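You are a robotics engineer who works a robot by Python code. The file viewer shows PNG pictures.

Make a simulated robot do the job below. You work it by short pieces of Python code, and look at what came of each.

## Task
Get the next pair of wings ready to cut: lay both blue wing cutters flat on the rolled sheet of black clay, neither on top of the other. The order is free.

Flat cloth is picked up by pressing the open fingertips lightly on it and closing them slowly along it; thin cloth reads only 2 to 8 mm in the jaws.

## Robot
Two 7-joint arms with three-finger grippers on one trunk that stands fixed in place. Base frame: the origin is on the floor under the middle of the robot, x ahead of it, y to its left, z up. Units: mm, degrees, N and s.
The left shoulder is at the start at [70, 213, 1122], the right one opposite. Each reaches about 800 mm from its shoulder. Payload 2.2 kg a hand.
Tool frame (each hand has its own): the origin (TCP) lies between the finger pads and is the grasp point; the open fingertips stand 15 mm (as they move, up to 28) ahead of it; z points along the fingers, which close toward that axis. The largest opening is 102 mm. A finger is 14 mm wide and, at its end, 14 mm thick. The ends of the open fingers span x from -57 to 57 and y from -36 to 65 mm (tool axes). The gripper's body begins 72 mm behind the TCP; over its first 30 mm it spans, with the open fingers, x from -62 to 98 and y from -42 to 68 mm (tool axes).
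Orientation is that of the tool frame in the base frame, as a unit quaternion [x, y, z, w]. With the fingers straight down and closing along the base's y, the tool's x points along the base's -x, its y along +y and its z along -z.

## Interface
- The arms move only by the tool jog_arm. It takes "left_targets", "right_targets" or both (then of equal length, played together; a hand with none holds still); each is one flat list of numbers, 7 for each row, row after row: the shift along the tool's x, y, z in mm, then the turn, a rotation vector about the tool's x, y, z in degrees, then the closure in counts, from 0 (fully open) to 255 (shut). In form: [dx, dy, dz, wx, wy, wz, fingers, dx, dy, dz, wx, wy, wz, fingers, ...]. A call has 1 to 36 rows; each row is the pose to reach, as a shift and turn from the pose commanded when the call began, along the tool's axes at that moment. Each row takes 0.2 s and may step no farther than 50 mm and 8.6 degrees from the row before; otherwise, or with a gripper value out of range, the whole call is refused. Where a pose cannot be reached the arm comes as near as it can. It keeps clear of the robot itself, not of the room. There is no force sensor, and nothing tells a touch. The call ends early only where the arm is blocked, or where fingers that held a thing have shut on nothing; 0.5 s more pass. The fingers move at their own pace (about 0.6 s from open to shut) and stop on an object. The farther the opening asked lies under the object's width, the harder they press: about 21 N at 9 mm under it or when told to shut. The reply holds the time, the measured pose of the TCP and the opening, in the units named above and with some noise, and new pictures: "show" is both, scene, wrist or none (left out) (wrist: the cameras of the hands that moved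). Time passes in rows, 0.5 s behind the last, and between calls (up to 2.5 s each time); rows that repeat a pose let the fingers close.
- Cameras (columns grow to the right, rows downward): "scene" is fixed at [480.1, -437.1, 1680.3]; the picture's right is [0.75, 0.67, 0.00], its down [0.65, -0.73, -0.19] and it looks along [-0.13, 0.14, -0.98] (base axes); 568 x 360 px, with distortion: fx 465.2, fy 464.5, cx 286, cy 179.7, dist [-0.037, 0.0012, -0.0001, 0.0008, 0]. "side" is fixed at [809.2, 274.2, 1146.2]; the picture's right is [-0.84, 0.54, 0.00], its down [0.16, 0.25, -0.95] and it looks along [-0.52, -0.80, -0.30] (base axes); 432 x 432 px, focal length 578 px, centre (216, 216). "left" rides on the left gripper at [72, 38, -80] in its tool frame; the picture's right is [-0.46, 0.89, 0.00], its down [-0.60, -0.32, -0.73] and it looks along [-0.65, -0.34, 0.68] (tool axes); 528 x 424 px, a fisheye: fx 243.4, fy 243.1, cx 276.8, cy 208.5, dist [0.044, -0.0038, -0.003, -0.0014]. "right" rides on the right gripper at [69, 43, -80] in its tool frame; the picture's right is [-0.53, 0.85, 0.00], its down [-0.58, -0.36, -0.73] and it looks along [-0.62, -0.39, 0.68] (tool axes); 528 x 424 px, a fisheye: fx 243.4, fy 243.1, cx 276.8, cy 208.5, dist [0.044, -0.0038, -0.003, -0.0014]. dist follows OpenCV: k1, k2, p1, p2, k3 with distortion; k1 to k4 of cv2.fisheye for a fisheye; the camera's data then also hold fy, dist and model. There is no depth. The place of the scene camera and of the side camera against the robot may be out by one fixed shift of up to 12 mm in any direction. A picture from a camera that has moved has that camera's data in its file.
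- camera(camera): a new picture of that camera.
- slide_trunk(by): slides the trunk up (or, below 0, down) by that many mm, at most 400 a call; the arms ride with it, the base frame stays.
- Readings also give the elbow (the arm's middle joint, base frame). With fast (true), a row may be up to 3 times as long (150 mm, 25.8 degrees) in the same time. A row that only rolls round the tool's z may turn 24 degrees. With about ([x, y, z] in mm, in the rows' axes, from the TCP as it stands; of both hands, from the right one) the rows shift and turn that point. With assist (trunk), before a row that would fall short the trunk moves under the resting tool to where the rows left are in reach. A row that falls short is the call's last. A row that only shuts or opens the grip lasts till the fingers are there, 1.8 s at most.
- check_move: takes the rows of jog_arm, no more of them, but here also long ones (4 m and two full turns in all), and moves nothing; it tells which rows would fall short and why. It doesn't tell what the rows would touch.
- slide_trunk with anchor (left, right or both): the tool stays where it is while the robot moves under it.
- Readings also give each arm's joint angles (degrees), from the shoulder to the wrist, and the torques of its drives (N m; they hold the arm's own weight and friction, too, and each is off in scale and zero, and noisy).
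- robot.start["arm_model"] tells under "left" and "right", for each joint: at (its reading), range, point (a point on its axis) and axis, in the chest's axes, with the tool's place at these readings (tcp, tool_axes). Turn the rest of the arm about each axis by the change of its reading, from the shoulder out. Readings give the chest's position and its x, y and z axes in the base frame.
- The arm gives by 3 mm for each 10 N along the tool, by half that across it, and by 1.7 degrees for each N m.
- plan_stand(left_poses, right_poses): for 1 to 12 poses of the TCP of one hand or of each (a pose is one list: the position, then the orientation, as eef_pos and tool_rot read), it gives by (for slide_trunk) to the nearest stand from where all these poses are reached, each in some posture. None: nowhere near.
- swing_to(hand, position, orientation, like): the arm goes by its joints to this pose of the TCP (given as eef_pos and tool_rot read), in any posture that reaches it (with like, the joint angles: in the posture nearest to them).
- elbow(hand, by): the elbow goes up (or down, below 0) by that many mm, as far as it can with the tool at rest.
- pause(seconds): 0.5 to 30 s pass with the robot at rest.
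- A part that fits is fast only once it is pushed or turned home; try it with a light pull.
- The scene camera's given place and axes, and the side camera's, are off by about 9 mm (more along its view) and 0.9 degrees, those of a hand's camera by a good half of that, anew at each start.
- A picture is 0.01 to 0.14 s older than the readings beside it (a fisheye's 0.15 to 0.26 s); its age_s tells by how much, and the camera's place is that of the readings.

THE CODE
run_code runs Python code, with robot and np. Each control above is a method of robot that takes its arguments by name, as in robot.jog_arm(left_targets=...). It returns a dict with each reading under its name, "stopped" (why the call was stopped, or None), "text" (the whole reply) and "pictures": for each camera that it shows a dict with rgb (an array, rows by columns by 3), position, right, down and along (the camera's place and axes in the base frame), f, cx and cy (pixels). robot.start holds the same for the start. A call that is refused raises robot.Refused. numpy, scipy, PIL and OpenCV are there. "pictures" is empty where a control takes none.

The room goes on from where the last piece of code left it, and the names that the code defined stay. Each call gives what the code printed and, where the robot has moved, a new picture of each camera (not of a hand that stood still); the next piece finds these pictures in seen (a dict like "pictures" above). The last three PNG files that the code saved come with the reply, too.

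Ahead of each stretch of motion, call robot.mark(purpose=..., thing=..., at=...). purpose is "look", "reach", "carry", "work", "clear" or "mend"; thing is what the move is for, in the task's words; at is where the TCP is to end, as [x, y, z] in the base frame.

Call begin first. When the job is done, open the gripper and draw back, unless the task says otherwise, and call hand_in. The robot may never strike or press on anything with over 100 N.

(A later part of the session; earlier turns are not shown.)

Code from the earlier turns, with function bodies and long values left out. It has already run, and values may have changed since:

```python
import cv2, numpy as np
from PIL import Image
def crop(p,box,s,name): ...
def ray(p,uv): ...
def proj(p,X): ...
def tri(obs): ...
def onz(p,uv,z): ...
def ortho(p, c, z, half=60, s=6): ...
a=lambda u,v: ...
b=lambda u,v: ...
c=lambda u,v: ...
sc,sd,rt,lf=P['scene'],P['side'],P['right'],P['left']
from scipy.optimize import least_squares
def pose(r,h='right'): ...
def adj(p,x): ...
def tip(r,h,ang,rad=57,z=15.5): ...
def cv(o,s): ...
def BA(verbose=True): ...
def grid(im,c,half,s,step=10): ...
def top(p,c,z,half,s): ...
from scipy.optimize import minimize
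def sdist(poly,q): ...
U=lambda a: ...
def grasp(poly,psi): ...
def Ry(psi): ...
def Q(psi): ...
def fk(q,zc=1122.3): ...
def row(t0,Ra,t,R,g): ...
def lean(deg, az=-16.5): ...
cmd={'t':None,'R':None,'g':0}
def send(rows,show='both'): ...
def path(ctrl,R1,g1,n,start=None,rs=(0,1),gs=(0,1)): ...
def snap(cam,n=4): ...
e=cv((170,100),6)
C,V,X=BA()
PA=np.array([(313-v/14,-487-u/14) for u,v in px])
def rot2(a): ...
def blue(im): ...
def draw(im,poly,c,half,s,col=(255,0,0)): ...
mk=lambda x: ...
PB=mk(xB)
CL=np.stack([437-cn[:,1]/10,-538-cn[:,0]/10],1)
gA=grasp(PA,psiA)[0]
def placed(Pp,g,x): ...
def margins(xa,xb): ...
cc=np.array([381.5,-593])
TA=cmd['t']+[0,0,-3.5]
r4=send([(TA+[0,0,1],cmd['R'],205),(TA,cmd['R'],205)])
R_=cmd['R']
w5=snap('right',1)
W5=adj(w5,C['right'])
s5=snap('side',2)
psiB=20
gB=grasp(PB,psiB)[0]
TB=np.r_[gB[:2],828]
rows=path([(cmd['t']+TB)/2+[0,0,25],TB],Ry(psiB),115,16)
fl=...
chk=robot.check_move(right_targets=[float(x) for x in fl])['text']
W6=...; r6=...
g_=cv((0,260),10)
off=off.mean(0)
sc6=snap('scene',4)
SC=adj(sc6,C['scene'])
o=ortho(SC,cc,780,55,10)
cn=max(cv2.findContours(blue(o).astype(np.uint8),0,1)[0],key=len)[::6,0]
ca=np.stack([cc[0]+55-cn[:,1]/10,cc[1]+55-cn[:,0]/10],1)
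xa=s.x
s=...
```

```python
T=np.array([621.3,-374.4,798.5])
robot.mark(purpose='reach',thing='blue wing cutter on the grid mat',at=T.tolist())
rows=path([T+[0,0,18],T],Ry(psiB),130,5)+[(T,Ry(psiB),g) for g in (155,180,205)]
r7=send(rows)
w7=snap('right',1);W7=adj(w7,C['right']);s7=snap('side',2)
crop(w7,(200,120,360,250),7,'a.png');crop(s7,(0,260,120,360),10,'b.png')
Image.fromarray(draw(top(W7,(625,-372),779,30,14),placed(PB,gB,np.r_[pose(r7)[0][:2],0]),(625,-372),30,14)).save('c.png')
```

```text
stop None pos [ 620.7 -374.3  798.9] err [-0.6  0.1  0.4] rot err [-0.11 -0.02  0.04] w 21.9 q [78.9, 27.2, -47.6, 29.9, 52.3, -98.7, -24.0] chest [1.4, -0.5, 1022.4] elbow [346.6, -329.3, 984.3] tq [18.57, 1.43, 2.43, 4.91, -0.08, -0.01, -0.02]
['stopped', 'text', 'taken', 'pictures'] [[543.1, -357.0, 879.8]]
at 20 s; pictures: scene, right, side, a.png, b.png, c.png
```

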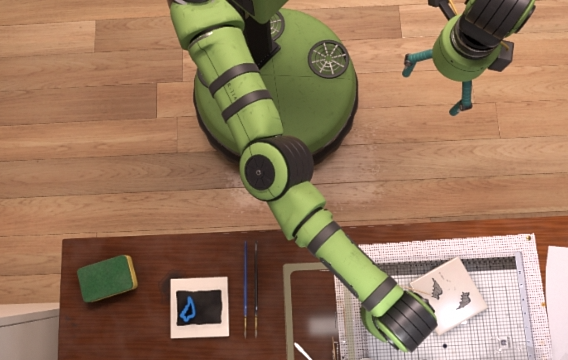

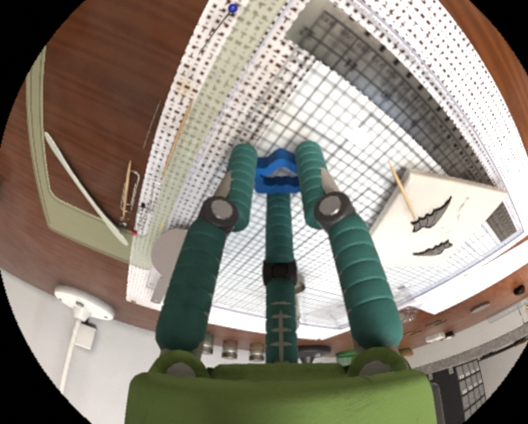

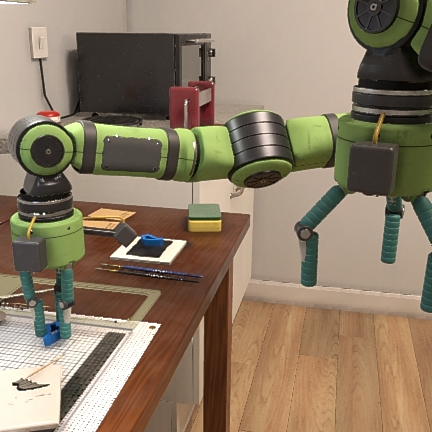

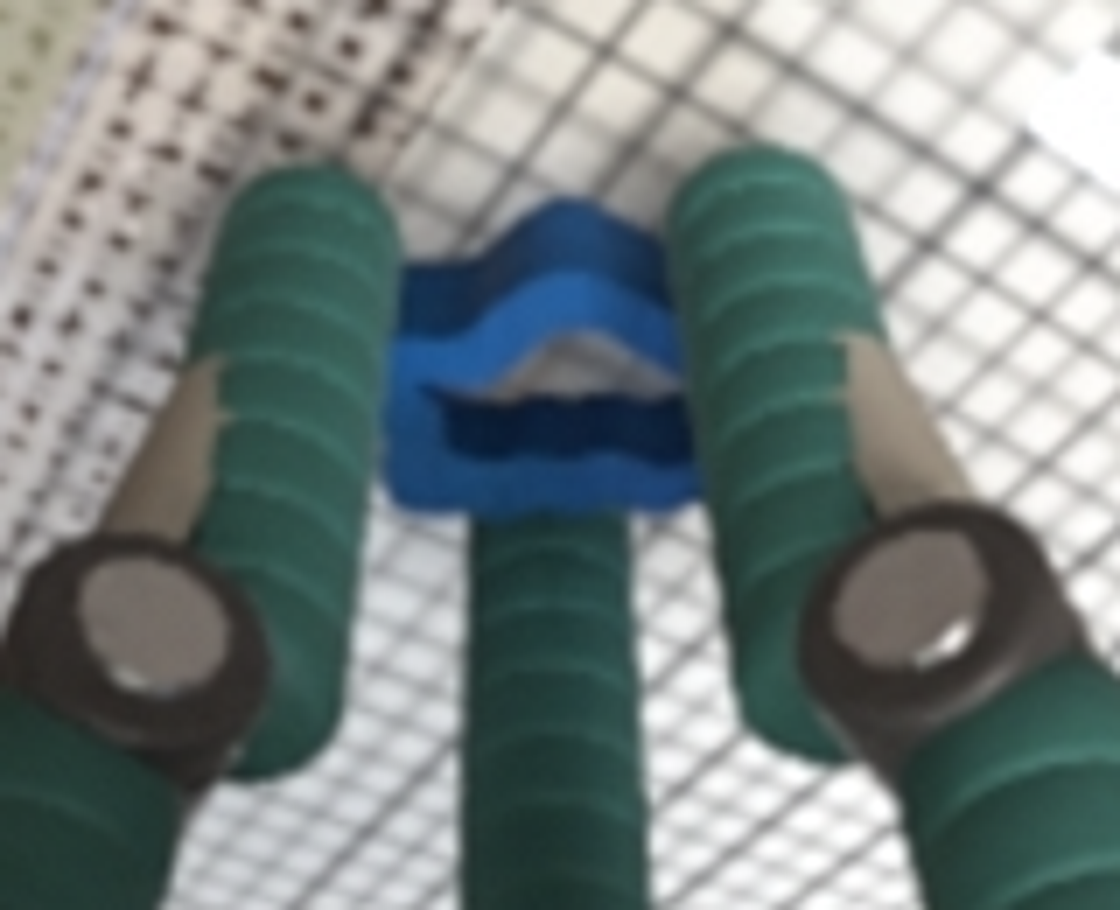

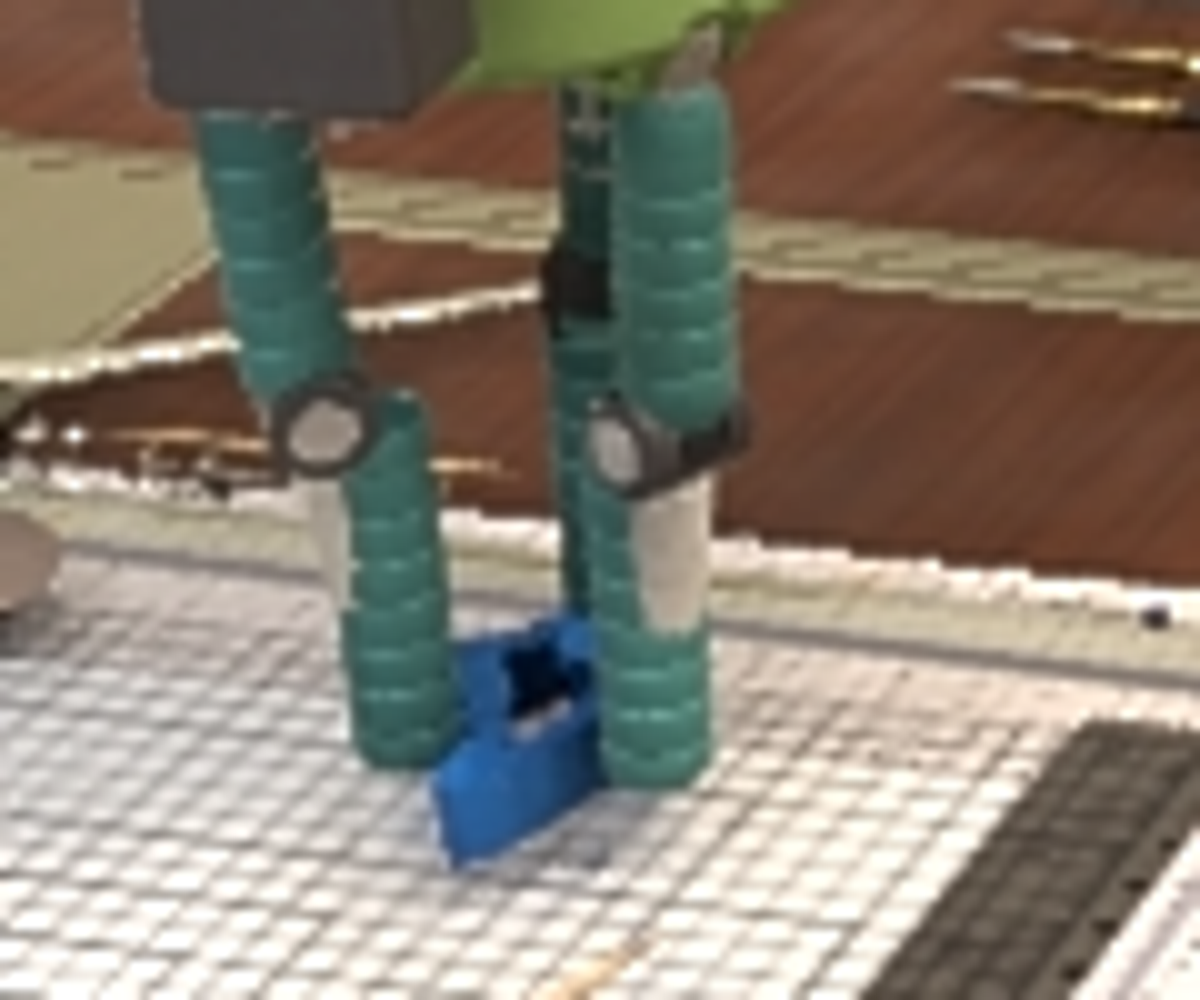

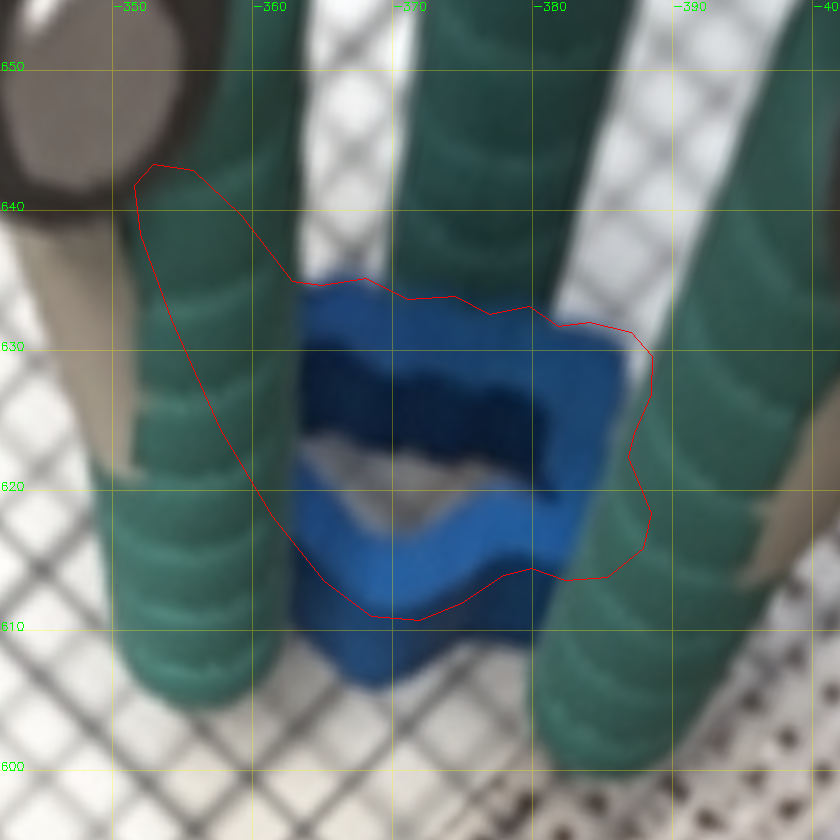

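```python
T=np.array([398.3,-584.8,803.0])
robot.mark(purpose='carry',thing='second blue wing cutter onto the sheet of black clay',at=T.tolist())
t=cmd['t']
rows=path([t+[0,0,40],t+[-10,-10,55],T+[10,10,55],T+[0,0,40],T+[0,0,18],T],Ry(82),205,22,rs=(.08,.85))
print(max(np.linalg.norm(np.diff([r[0] for r in rows],axis=0),axis=1)),[r[0].round(1).tolist() for r in rows[-7:]])
r8=send(rows)
w8=snap('right',1);s8=snap('side',2);W8=adj(w8,C['right'])
crop(w8,(170,80,410,260),5,'a.png');crop(s8,(105,213,195,273),14,'b.png')
Image.fromarray(draw(top(W8,cc,767.7,80,6),CL,cc,80,6)).save('c.png')
```

```text
41.237340273334674 [[401.6, -581.7, 823.4], [399.4, -583.8, 817.7], [398.6, -584.5, 812.7], [398.3, -584.8, 808.6], [398.3, -584.8, 805.5], [398.3, -584.8, 803.7], [398.3, -584.8, 803.0]]
stop None pos [ 397.3 -585.9  803.4] err [-1.  -1.1  0.4] rot err [ 0.16 -0.01 -0.19] w 21.7 q [51.2, 82.5, -46.0, 74.5, 84.2, -94.0, -91.9] chest [1.4, -0.5, 1022.5] elbow [130.2, -511.9, 998.6] tq [8.0, 10.24, 6.12, 1.83, -0.04, 0.09, -0.01]
['stopped', 'text', 'taken', 'pictures'] [[346.0, -647.2, 883.8]]
at 25 s; pictures: scene, right, side, a.png, b.png, c.png
```

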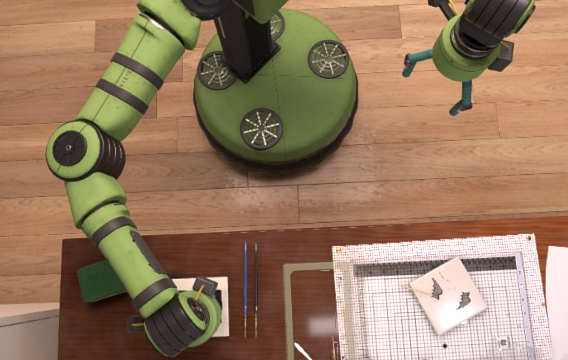

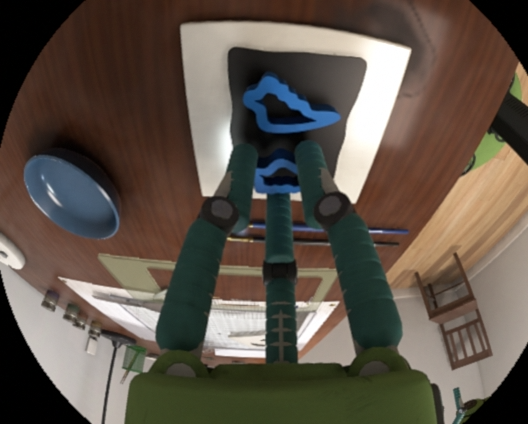

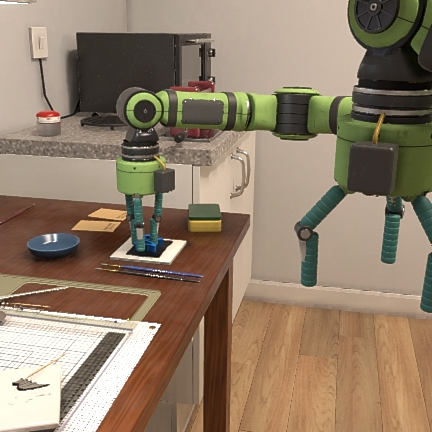

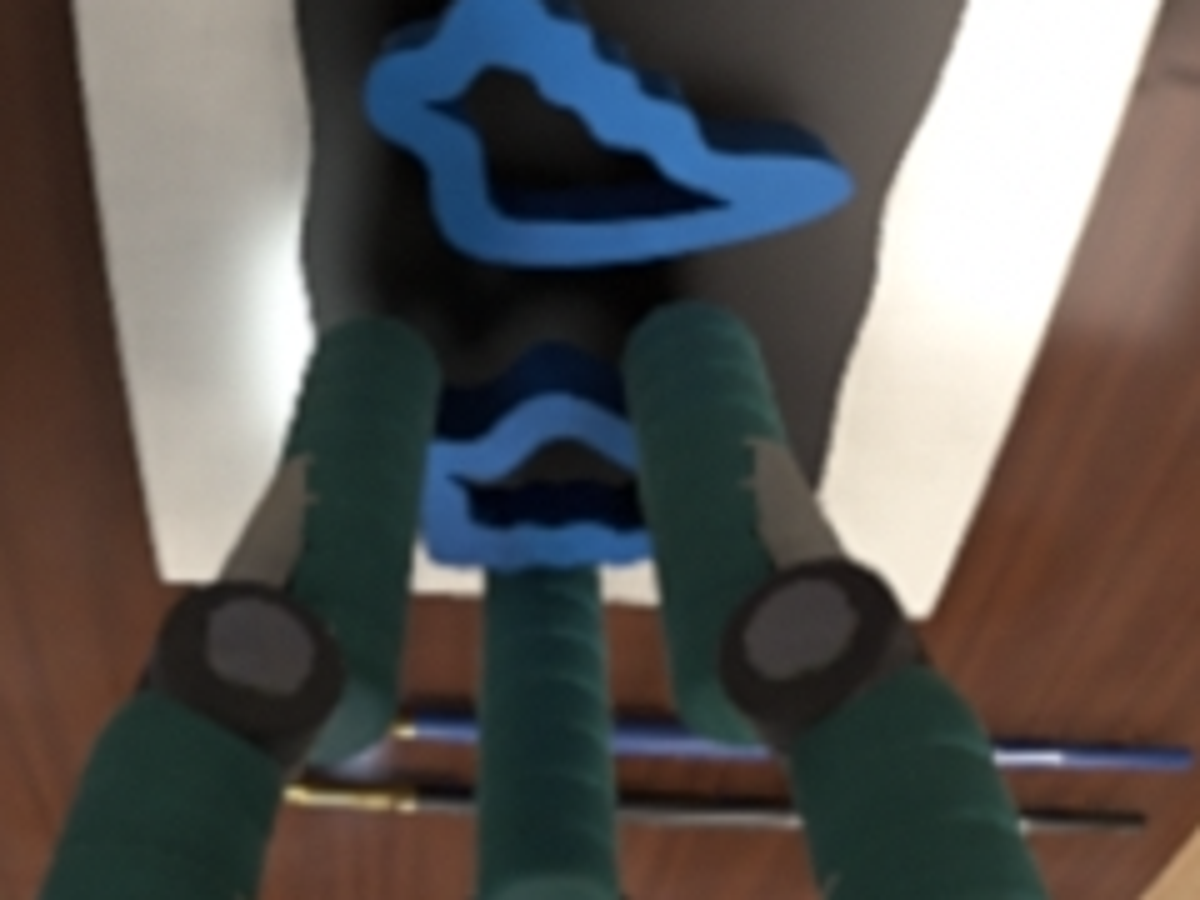

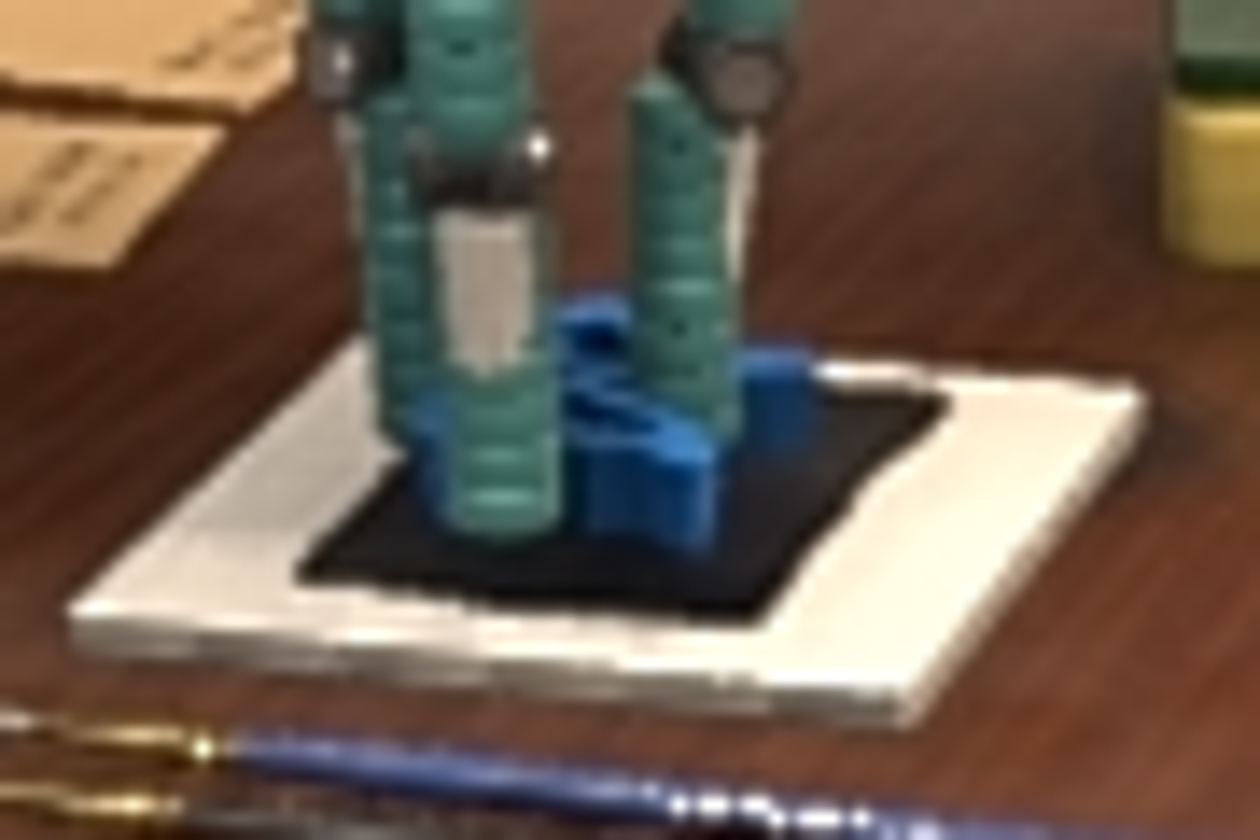

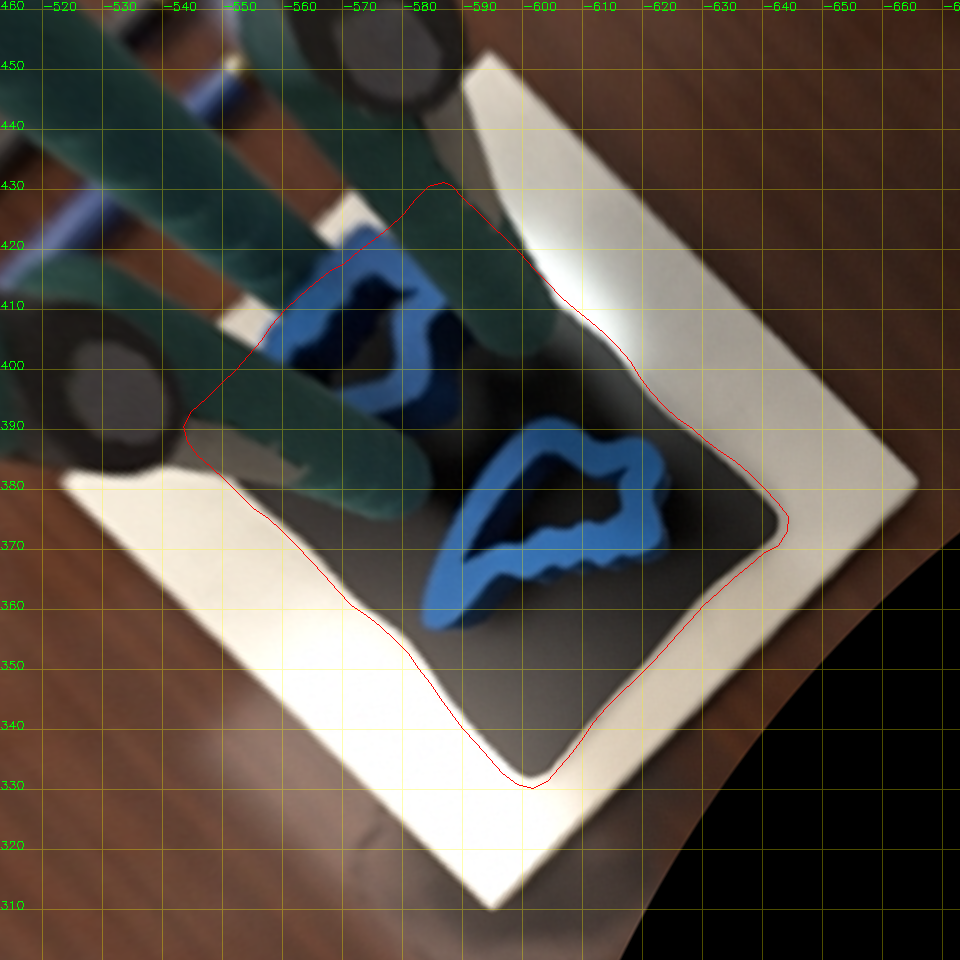

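```python
T=cmd['t']+[0,0,-.8];R_=cmd['R'];E=np.array([330,-470,905.])
robot.mark(purpose='clear',thing='blue wing cutters on the clay',at=E.tolist())
rows=[(T,R_,192),(T,R_,165),(T+[0,0,3],R_,165),(T+[0,0,11],R_,165),(T+[0,0,25],R_,165)]
B0,B1=T+[0,0,25],T+[0,0,90]
for s in (.15,.32,.5,.67,.82,.94,1):
    rows.append(((1-s)**2*B0+2*s*(1-s)*B1+s*s*E,R_,round(165*(1-s))))
r9=send(rows)
sc9=snap('scene',4);s9=snap('side',3);SC=adj(sc9,C['scene'])
Image.fromarray(draw(top(SC,cc,780,80,6),CL,cc,80,6)).save('a.png');crop(s9,(105,213,195,273),14,'b.png')
im=np.vstack([sc['rgb'][215:],sc9['rgb'][215:]]);Image.fromarray(cv2.resize(im,None,fx=2.5,fy=2.5,interpolation=cv2.INTER_CUBIC)).save('c.png')
o=ortho(SC,cc,780,55,10);cs=sorted(cv2.findContours(blue(o).astype(np.uint8),0,1)[0],key=len)[-2:]
ps=[np.stack([cc[0]+55-k[::6,0,1]/10,cc[1]+55-k[::6,0,0]/10],1) for k in cs]
print('edge margins',[round(-sdist(CL,p)[0].max(),1) for p in ps],'gap',sdist(ps[0],ps[1])[0].min())
```

```text
stop None pos [ 329.2 -470.4  905.9] err [-0.8 -0.4  0.9] rot err [-0.01 -0.16 -0.35] w 99.9 q [56.1, 98.6, -41.4, 110.7, 100.0, -102.1, -66.5] chest [1.3, -0.3, 1022.5] elbow [60.0, -512.2, 1053.4] tq [5.32, 7.53, 5.97, -0.13, -0.01, 0.09, -0.07]
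edge margins [np.float64(7.6), np.float64(8.9)] gap 11.840608092492523
at 28 s; pictures: scene, right, side, a.png, b.png, c.png
```

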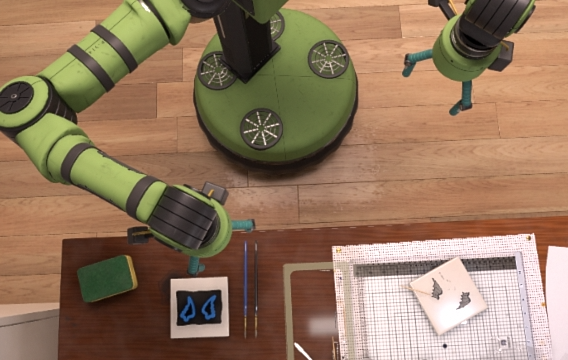

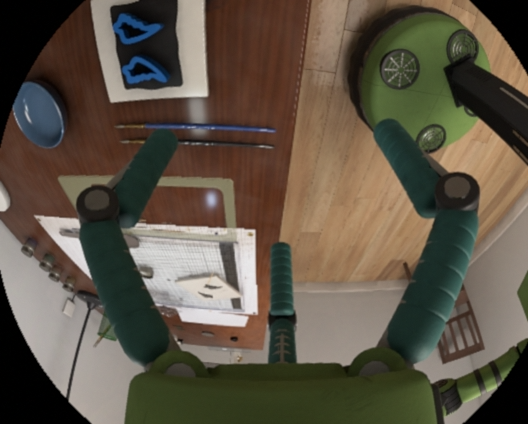

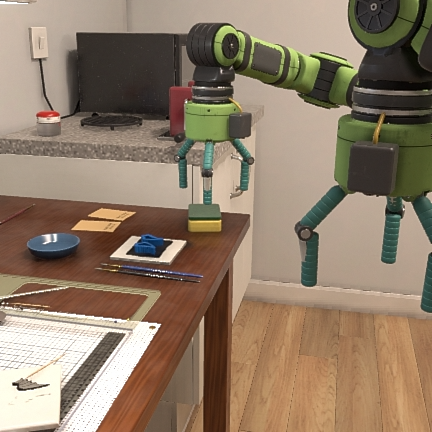

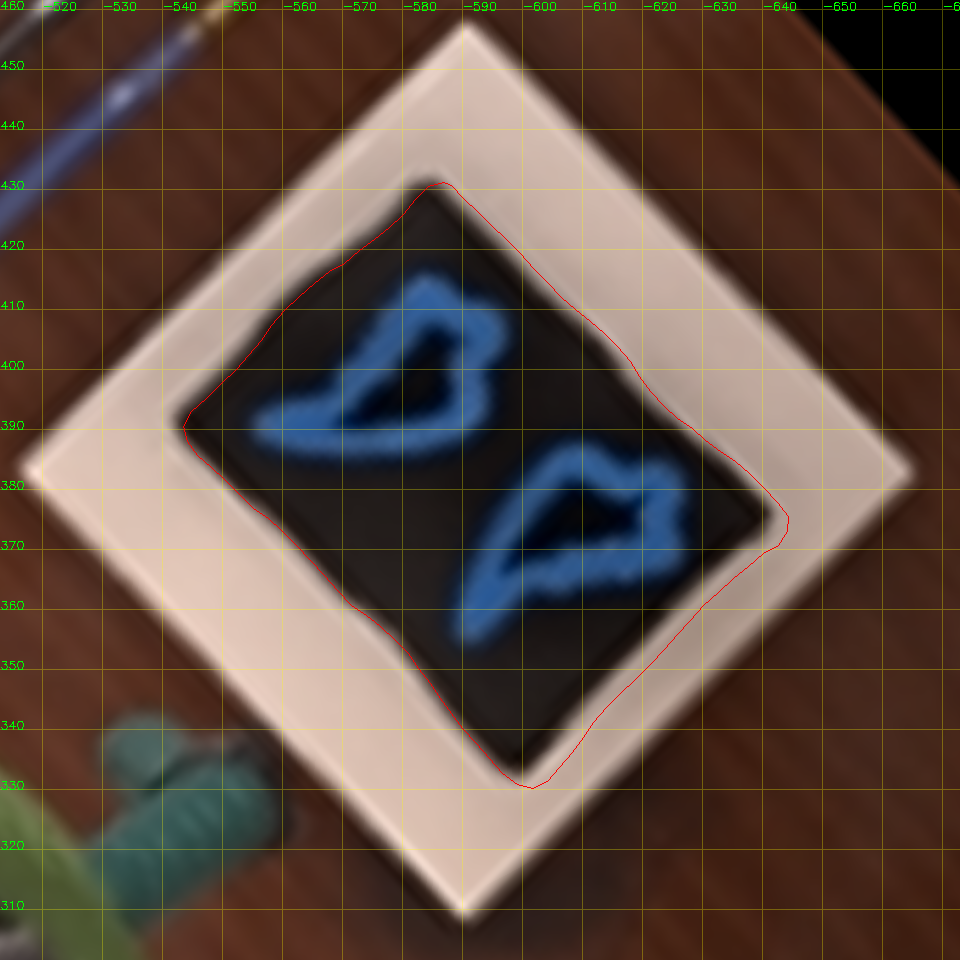

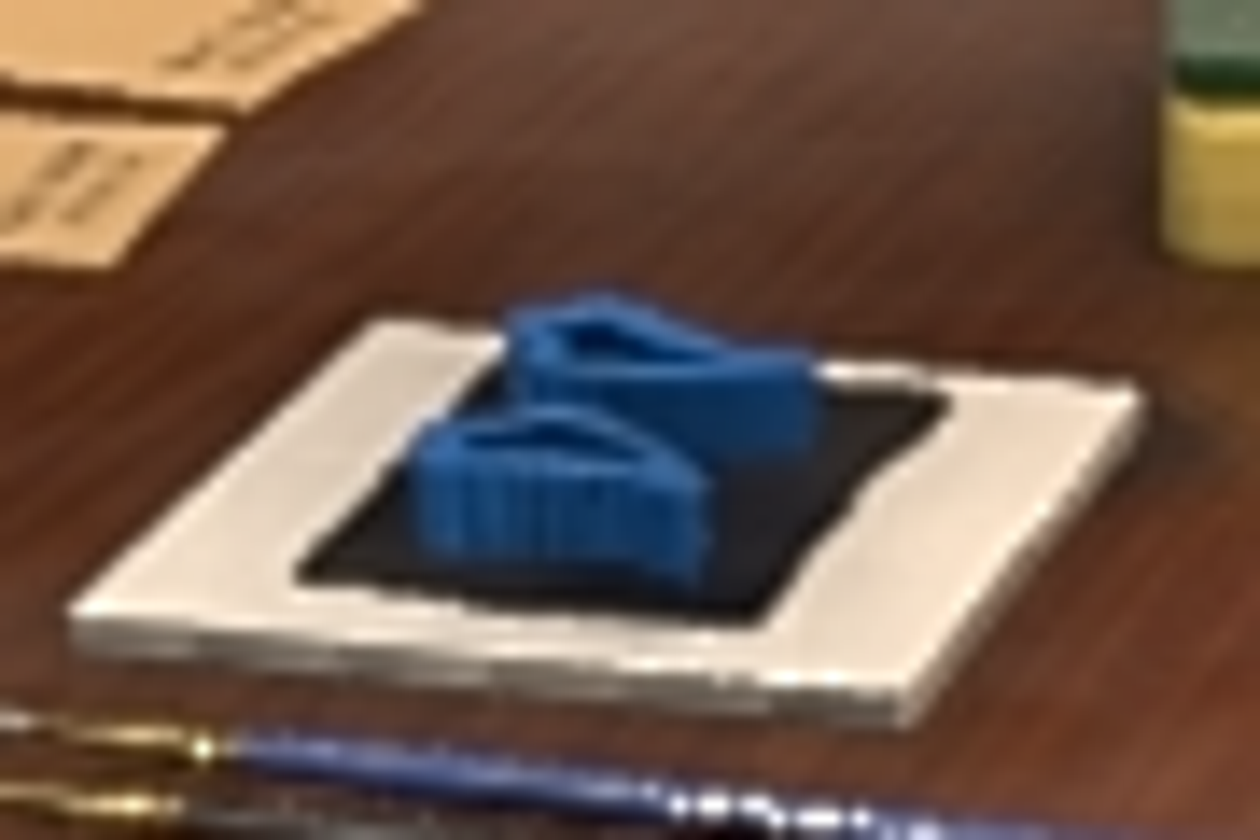

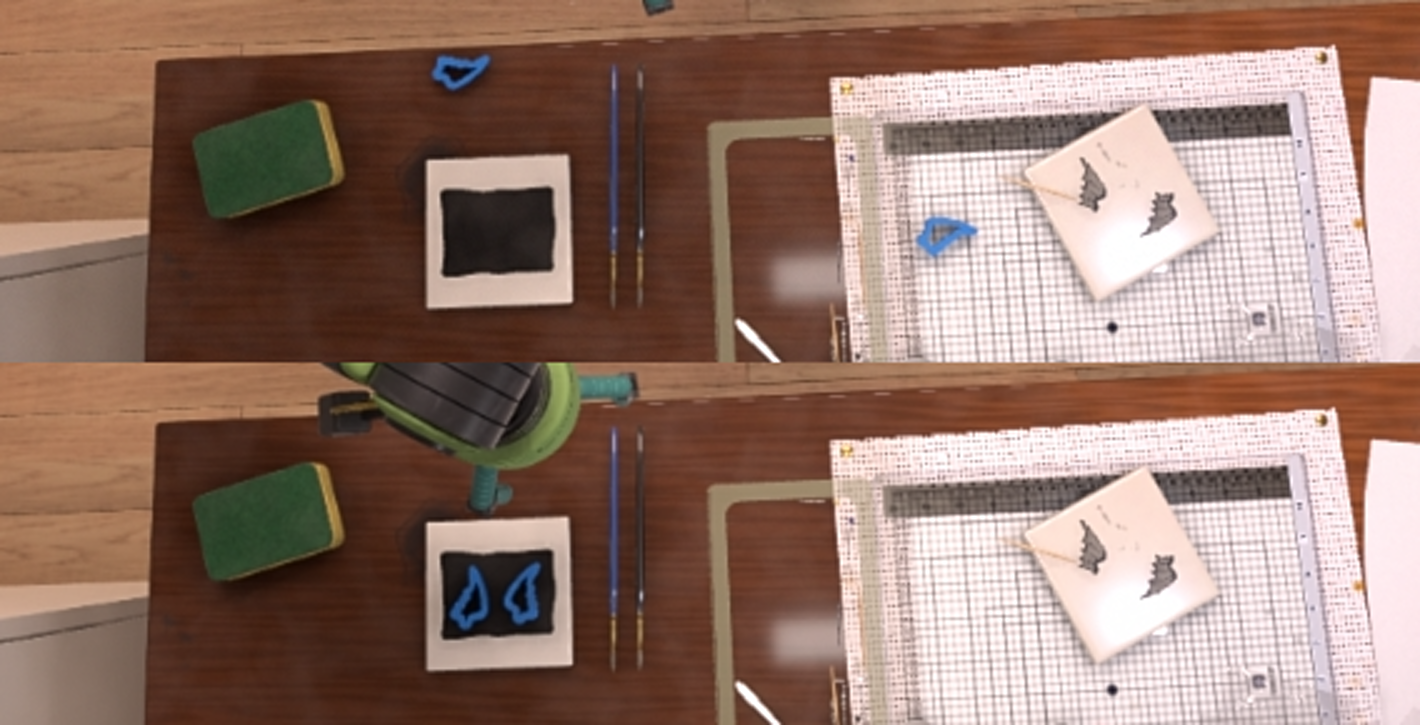

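Request:
hand_in()

```text
Handed in.
```

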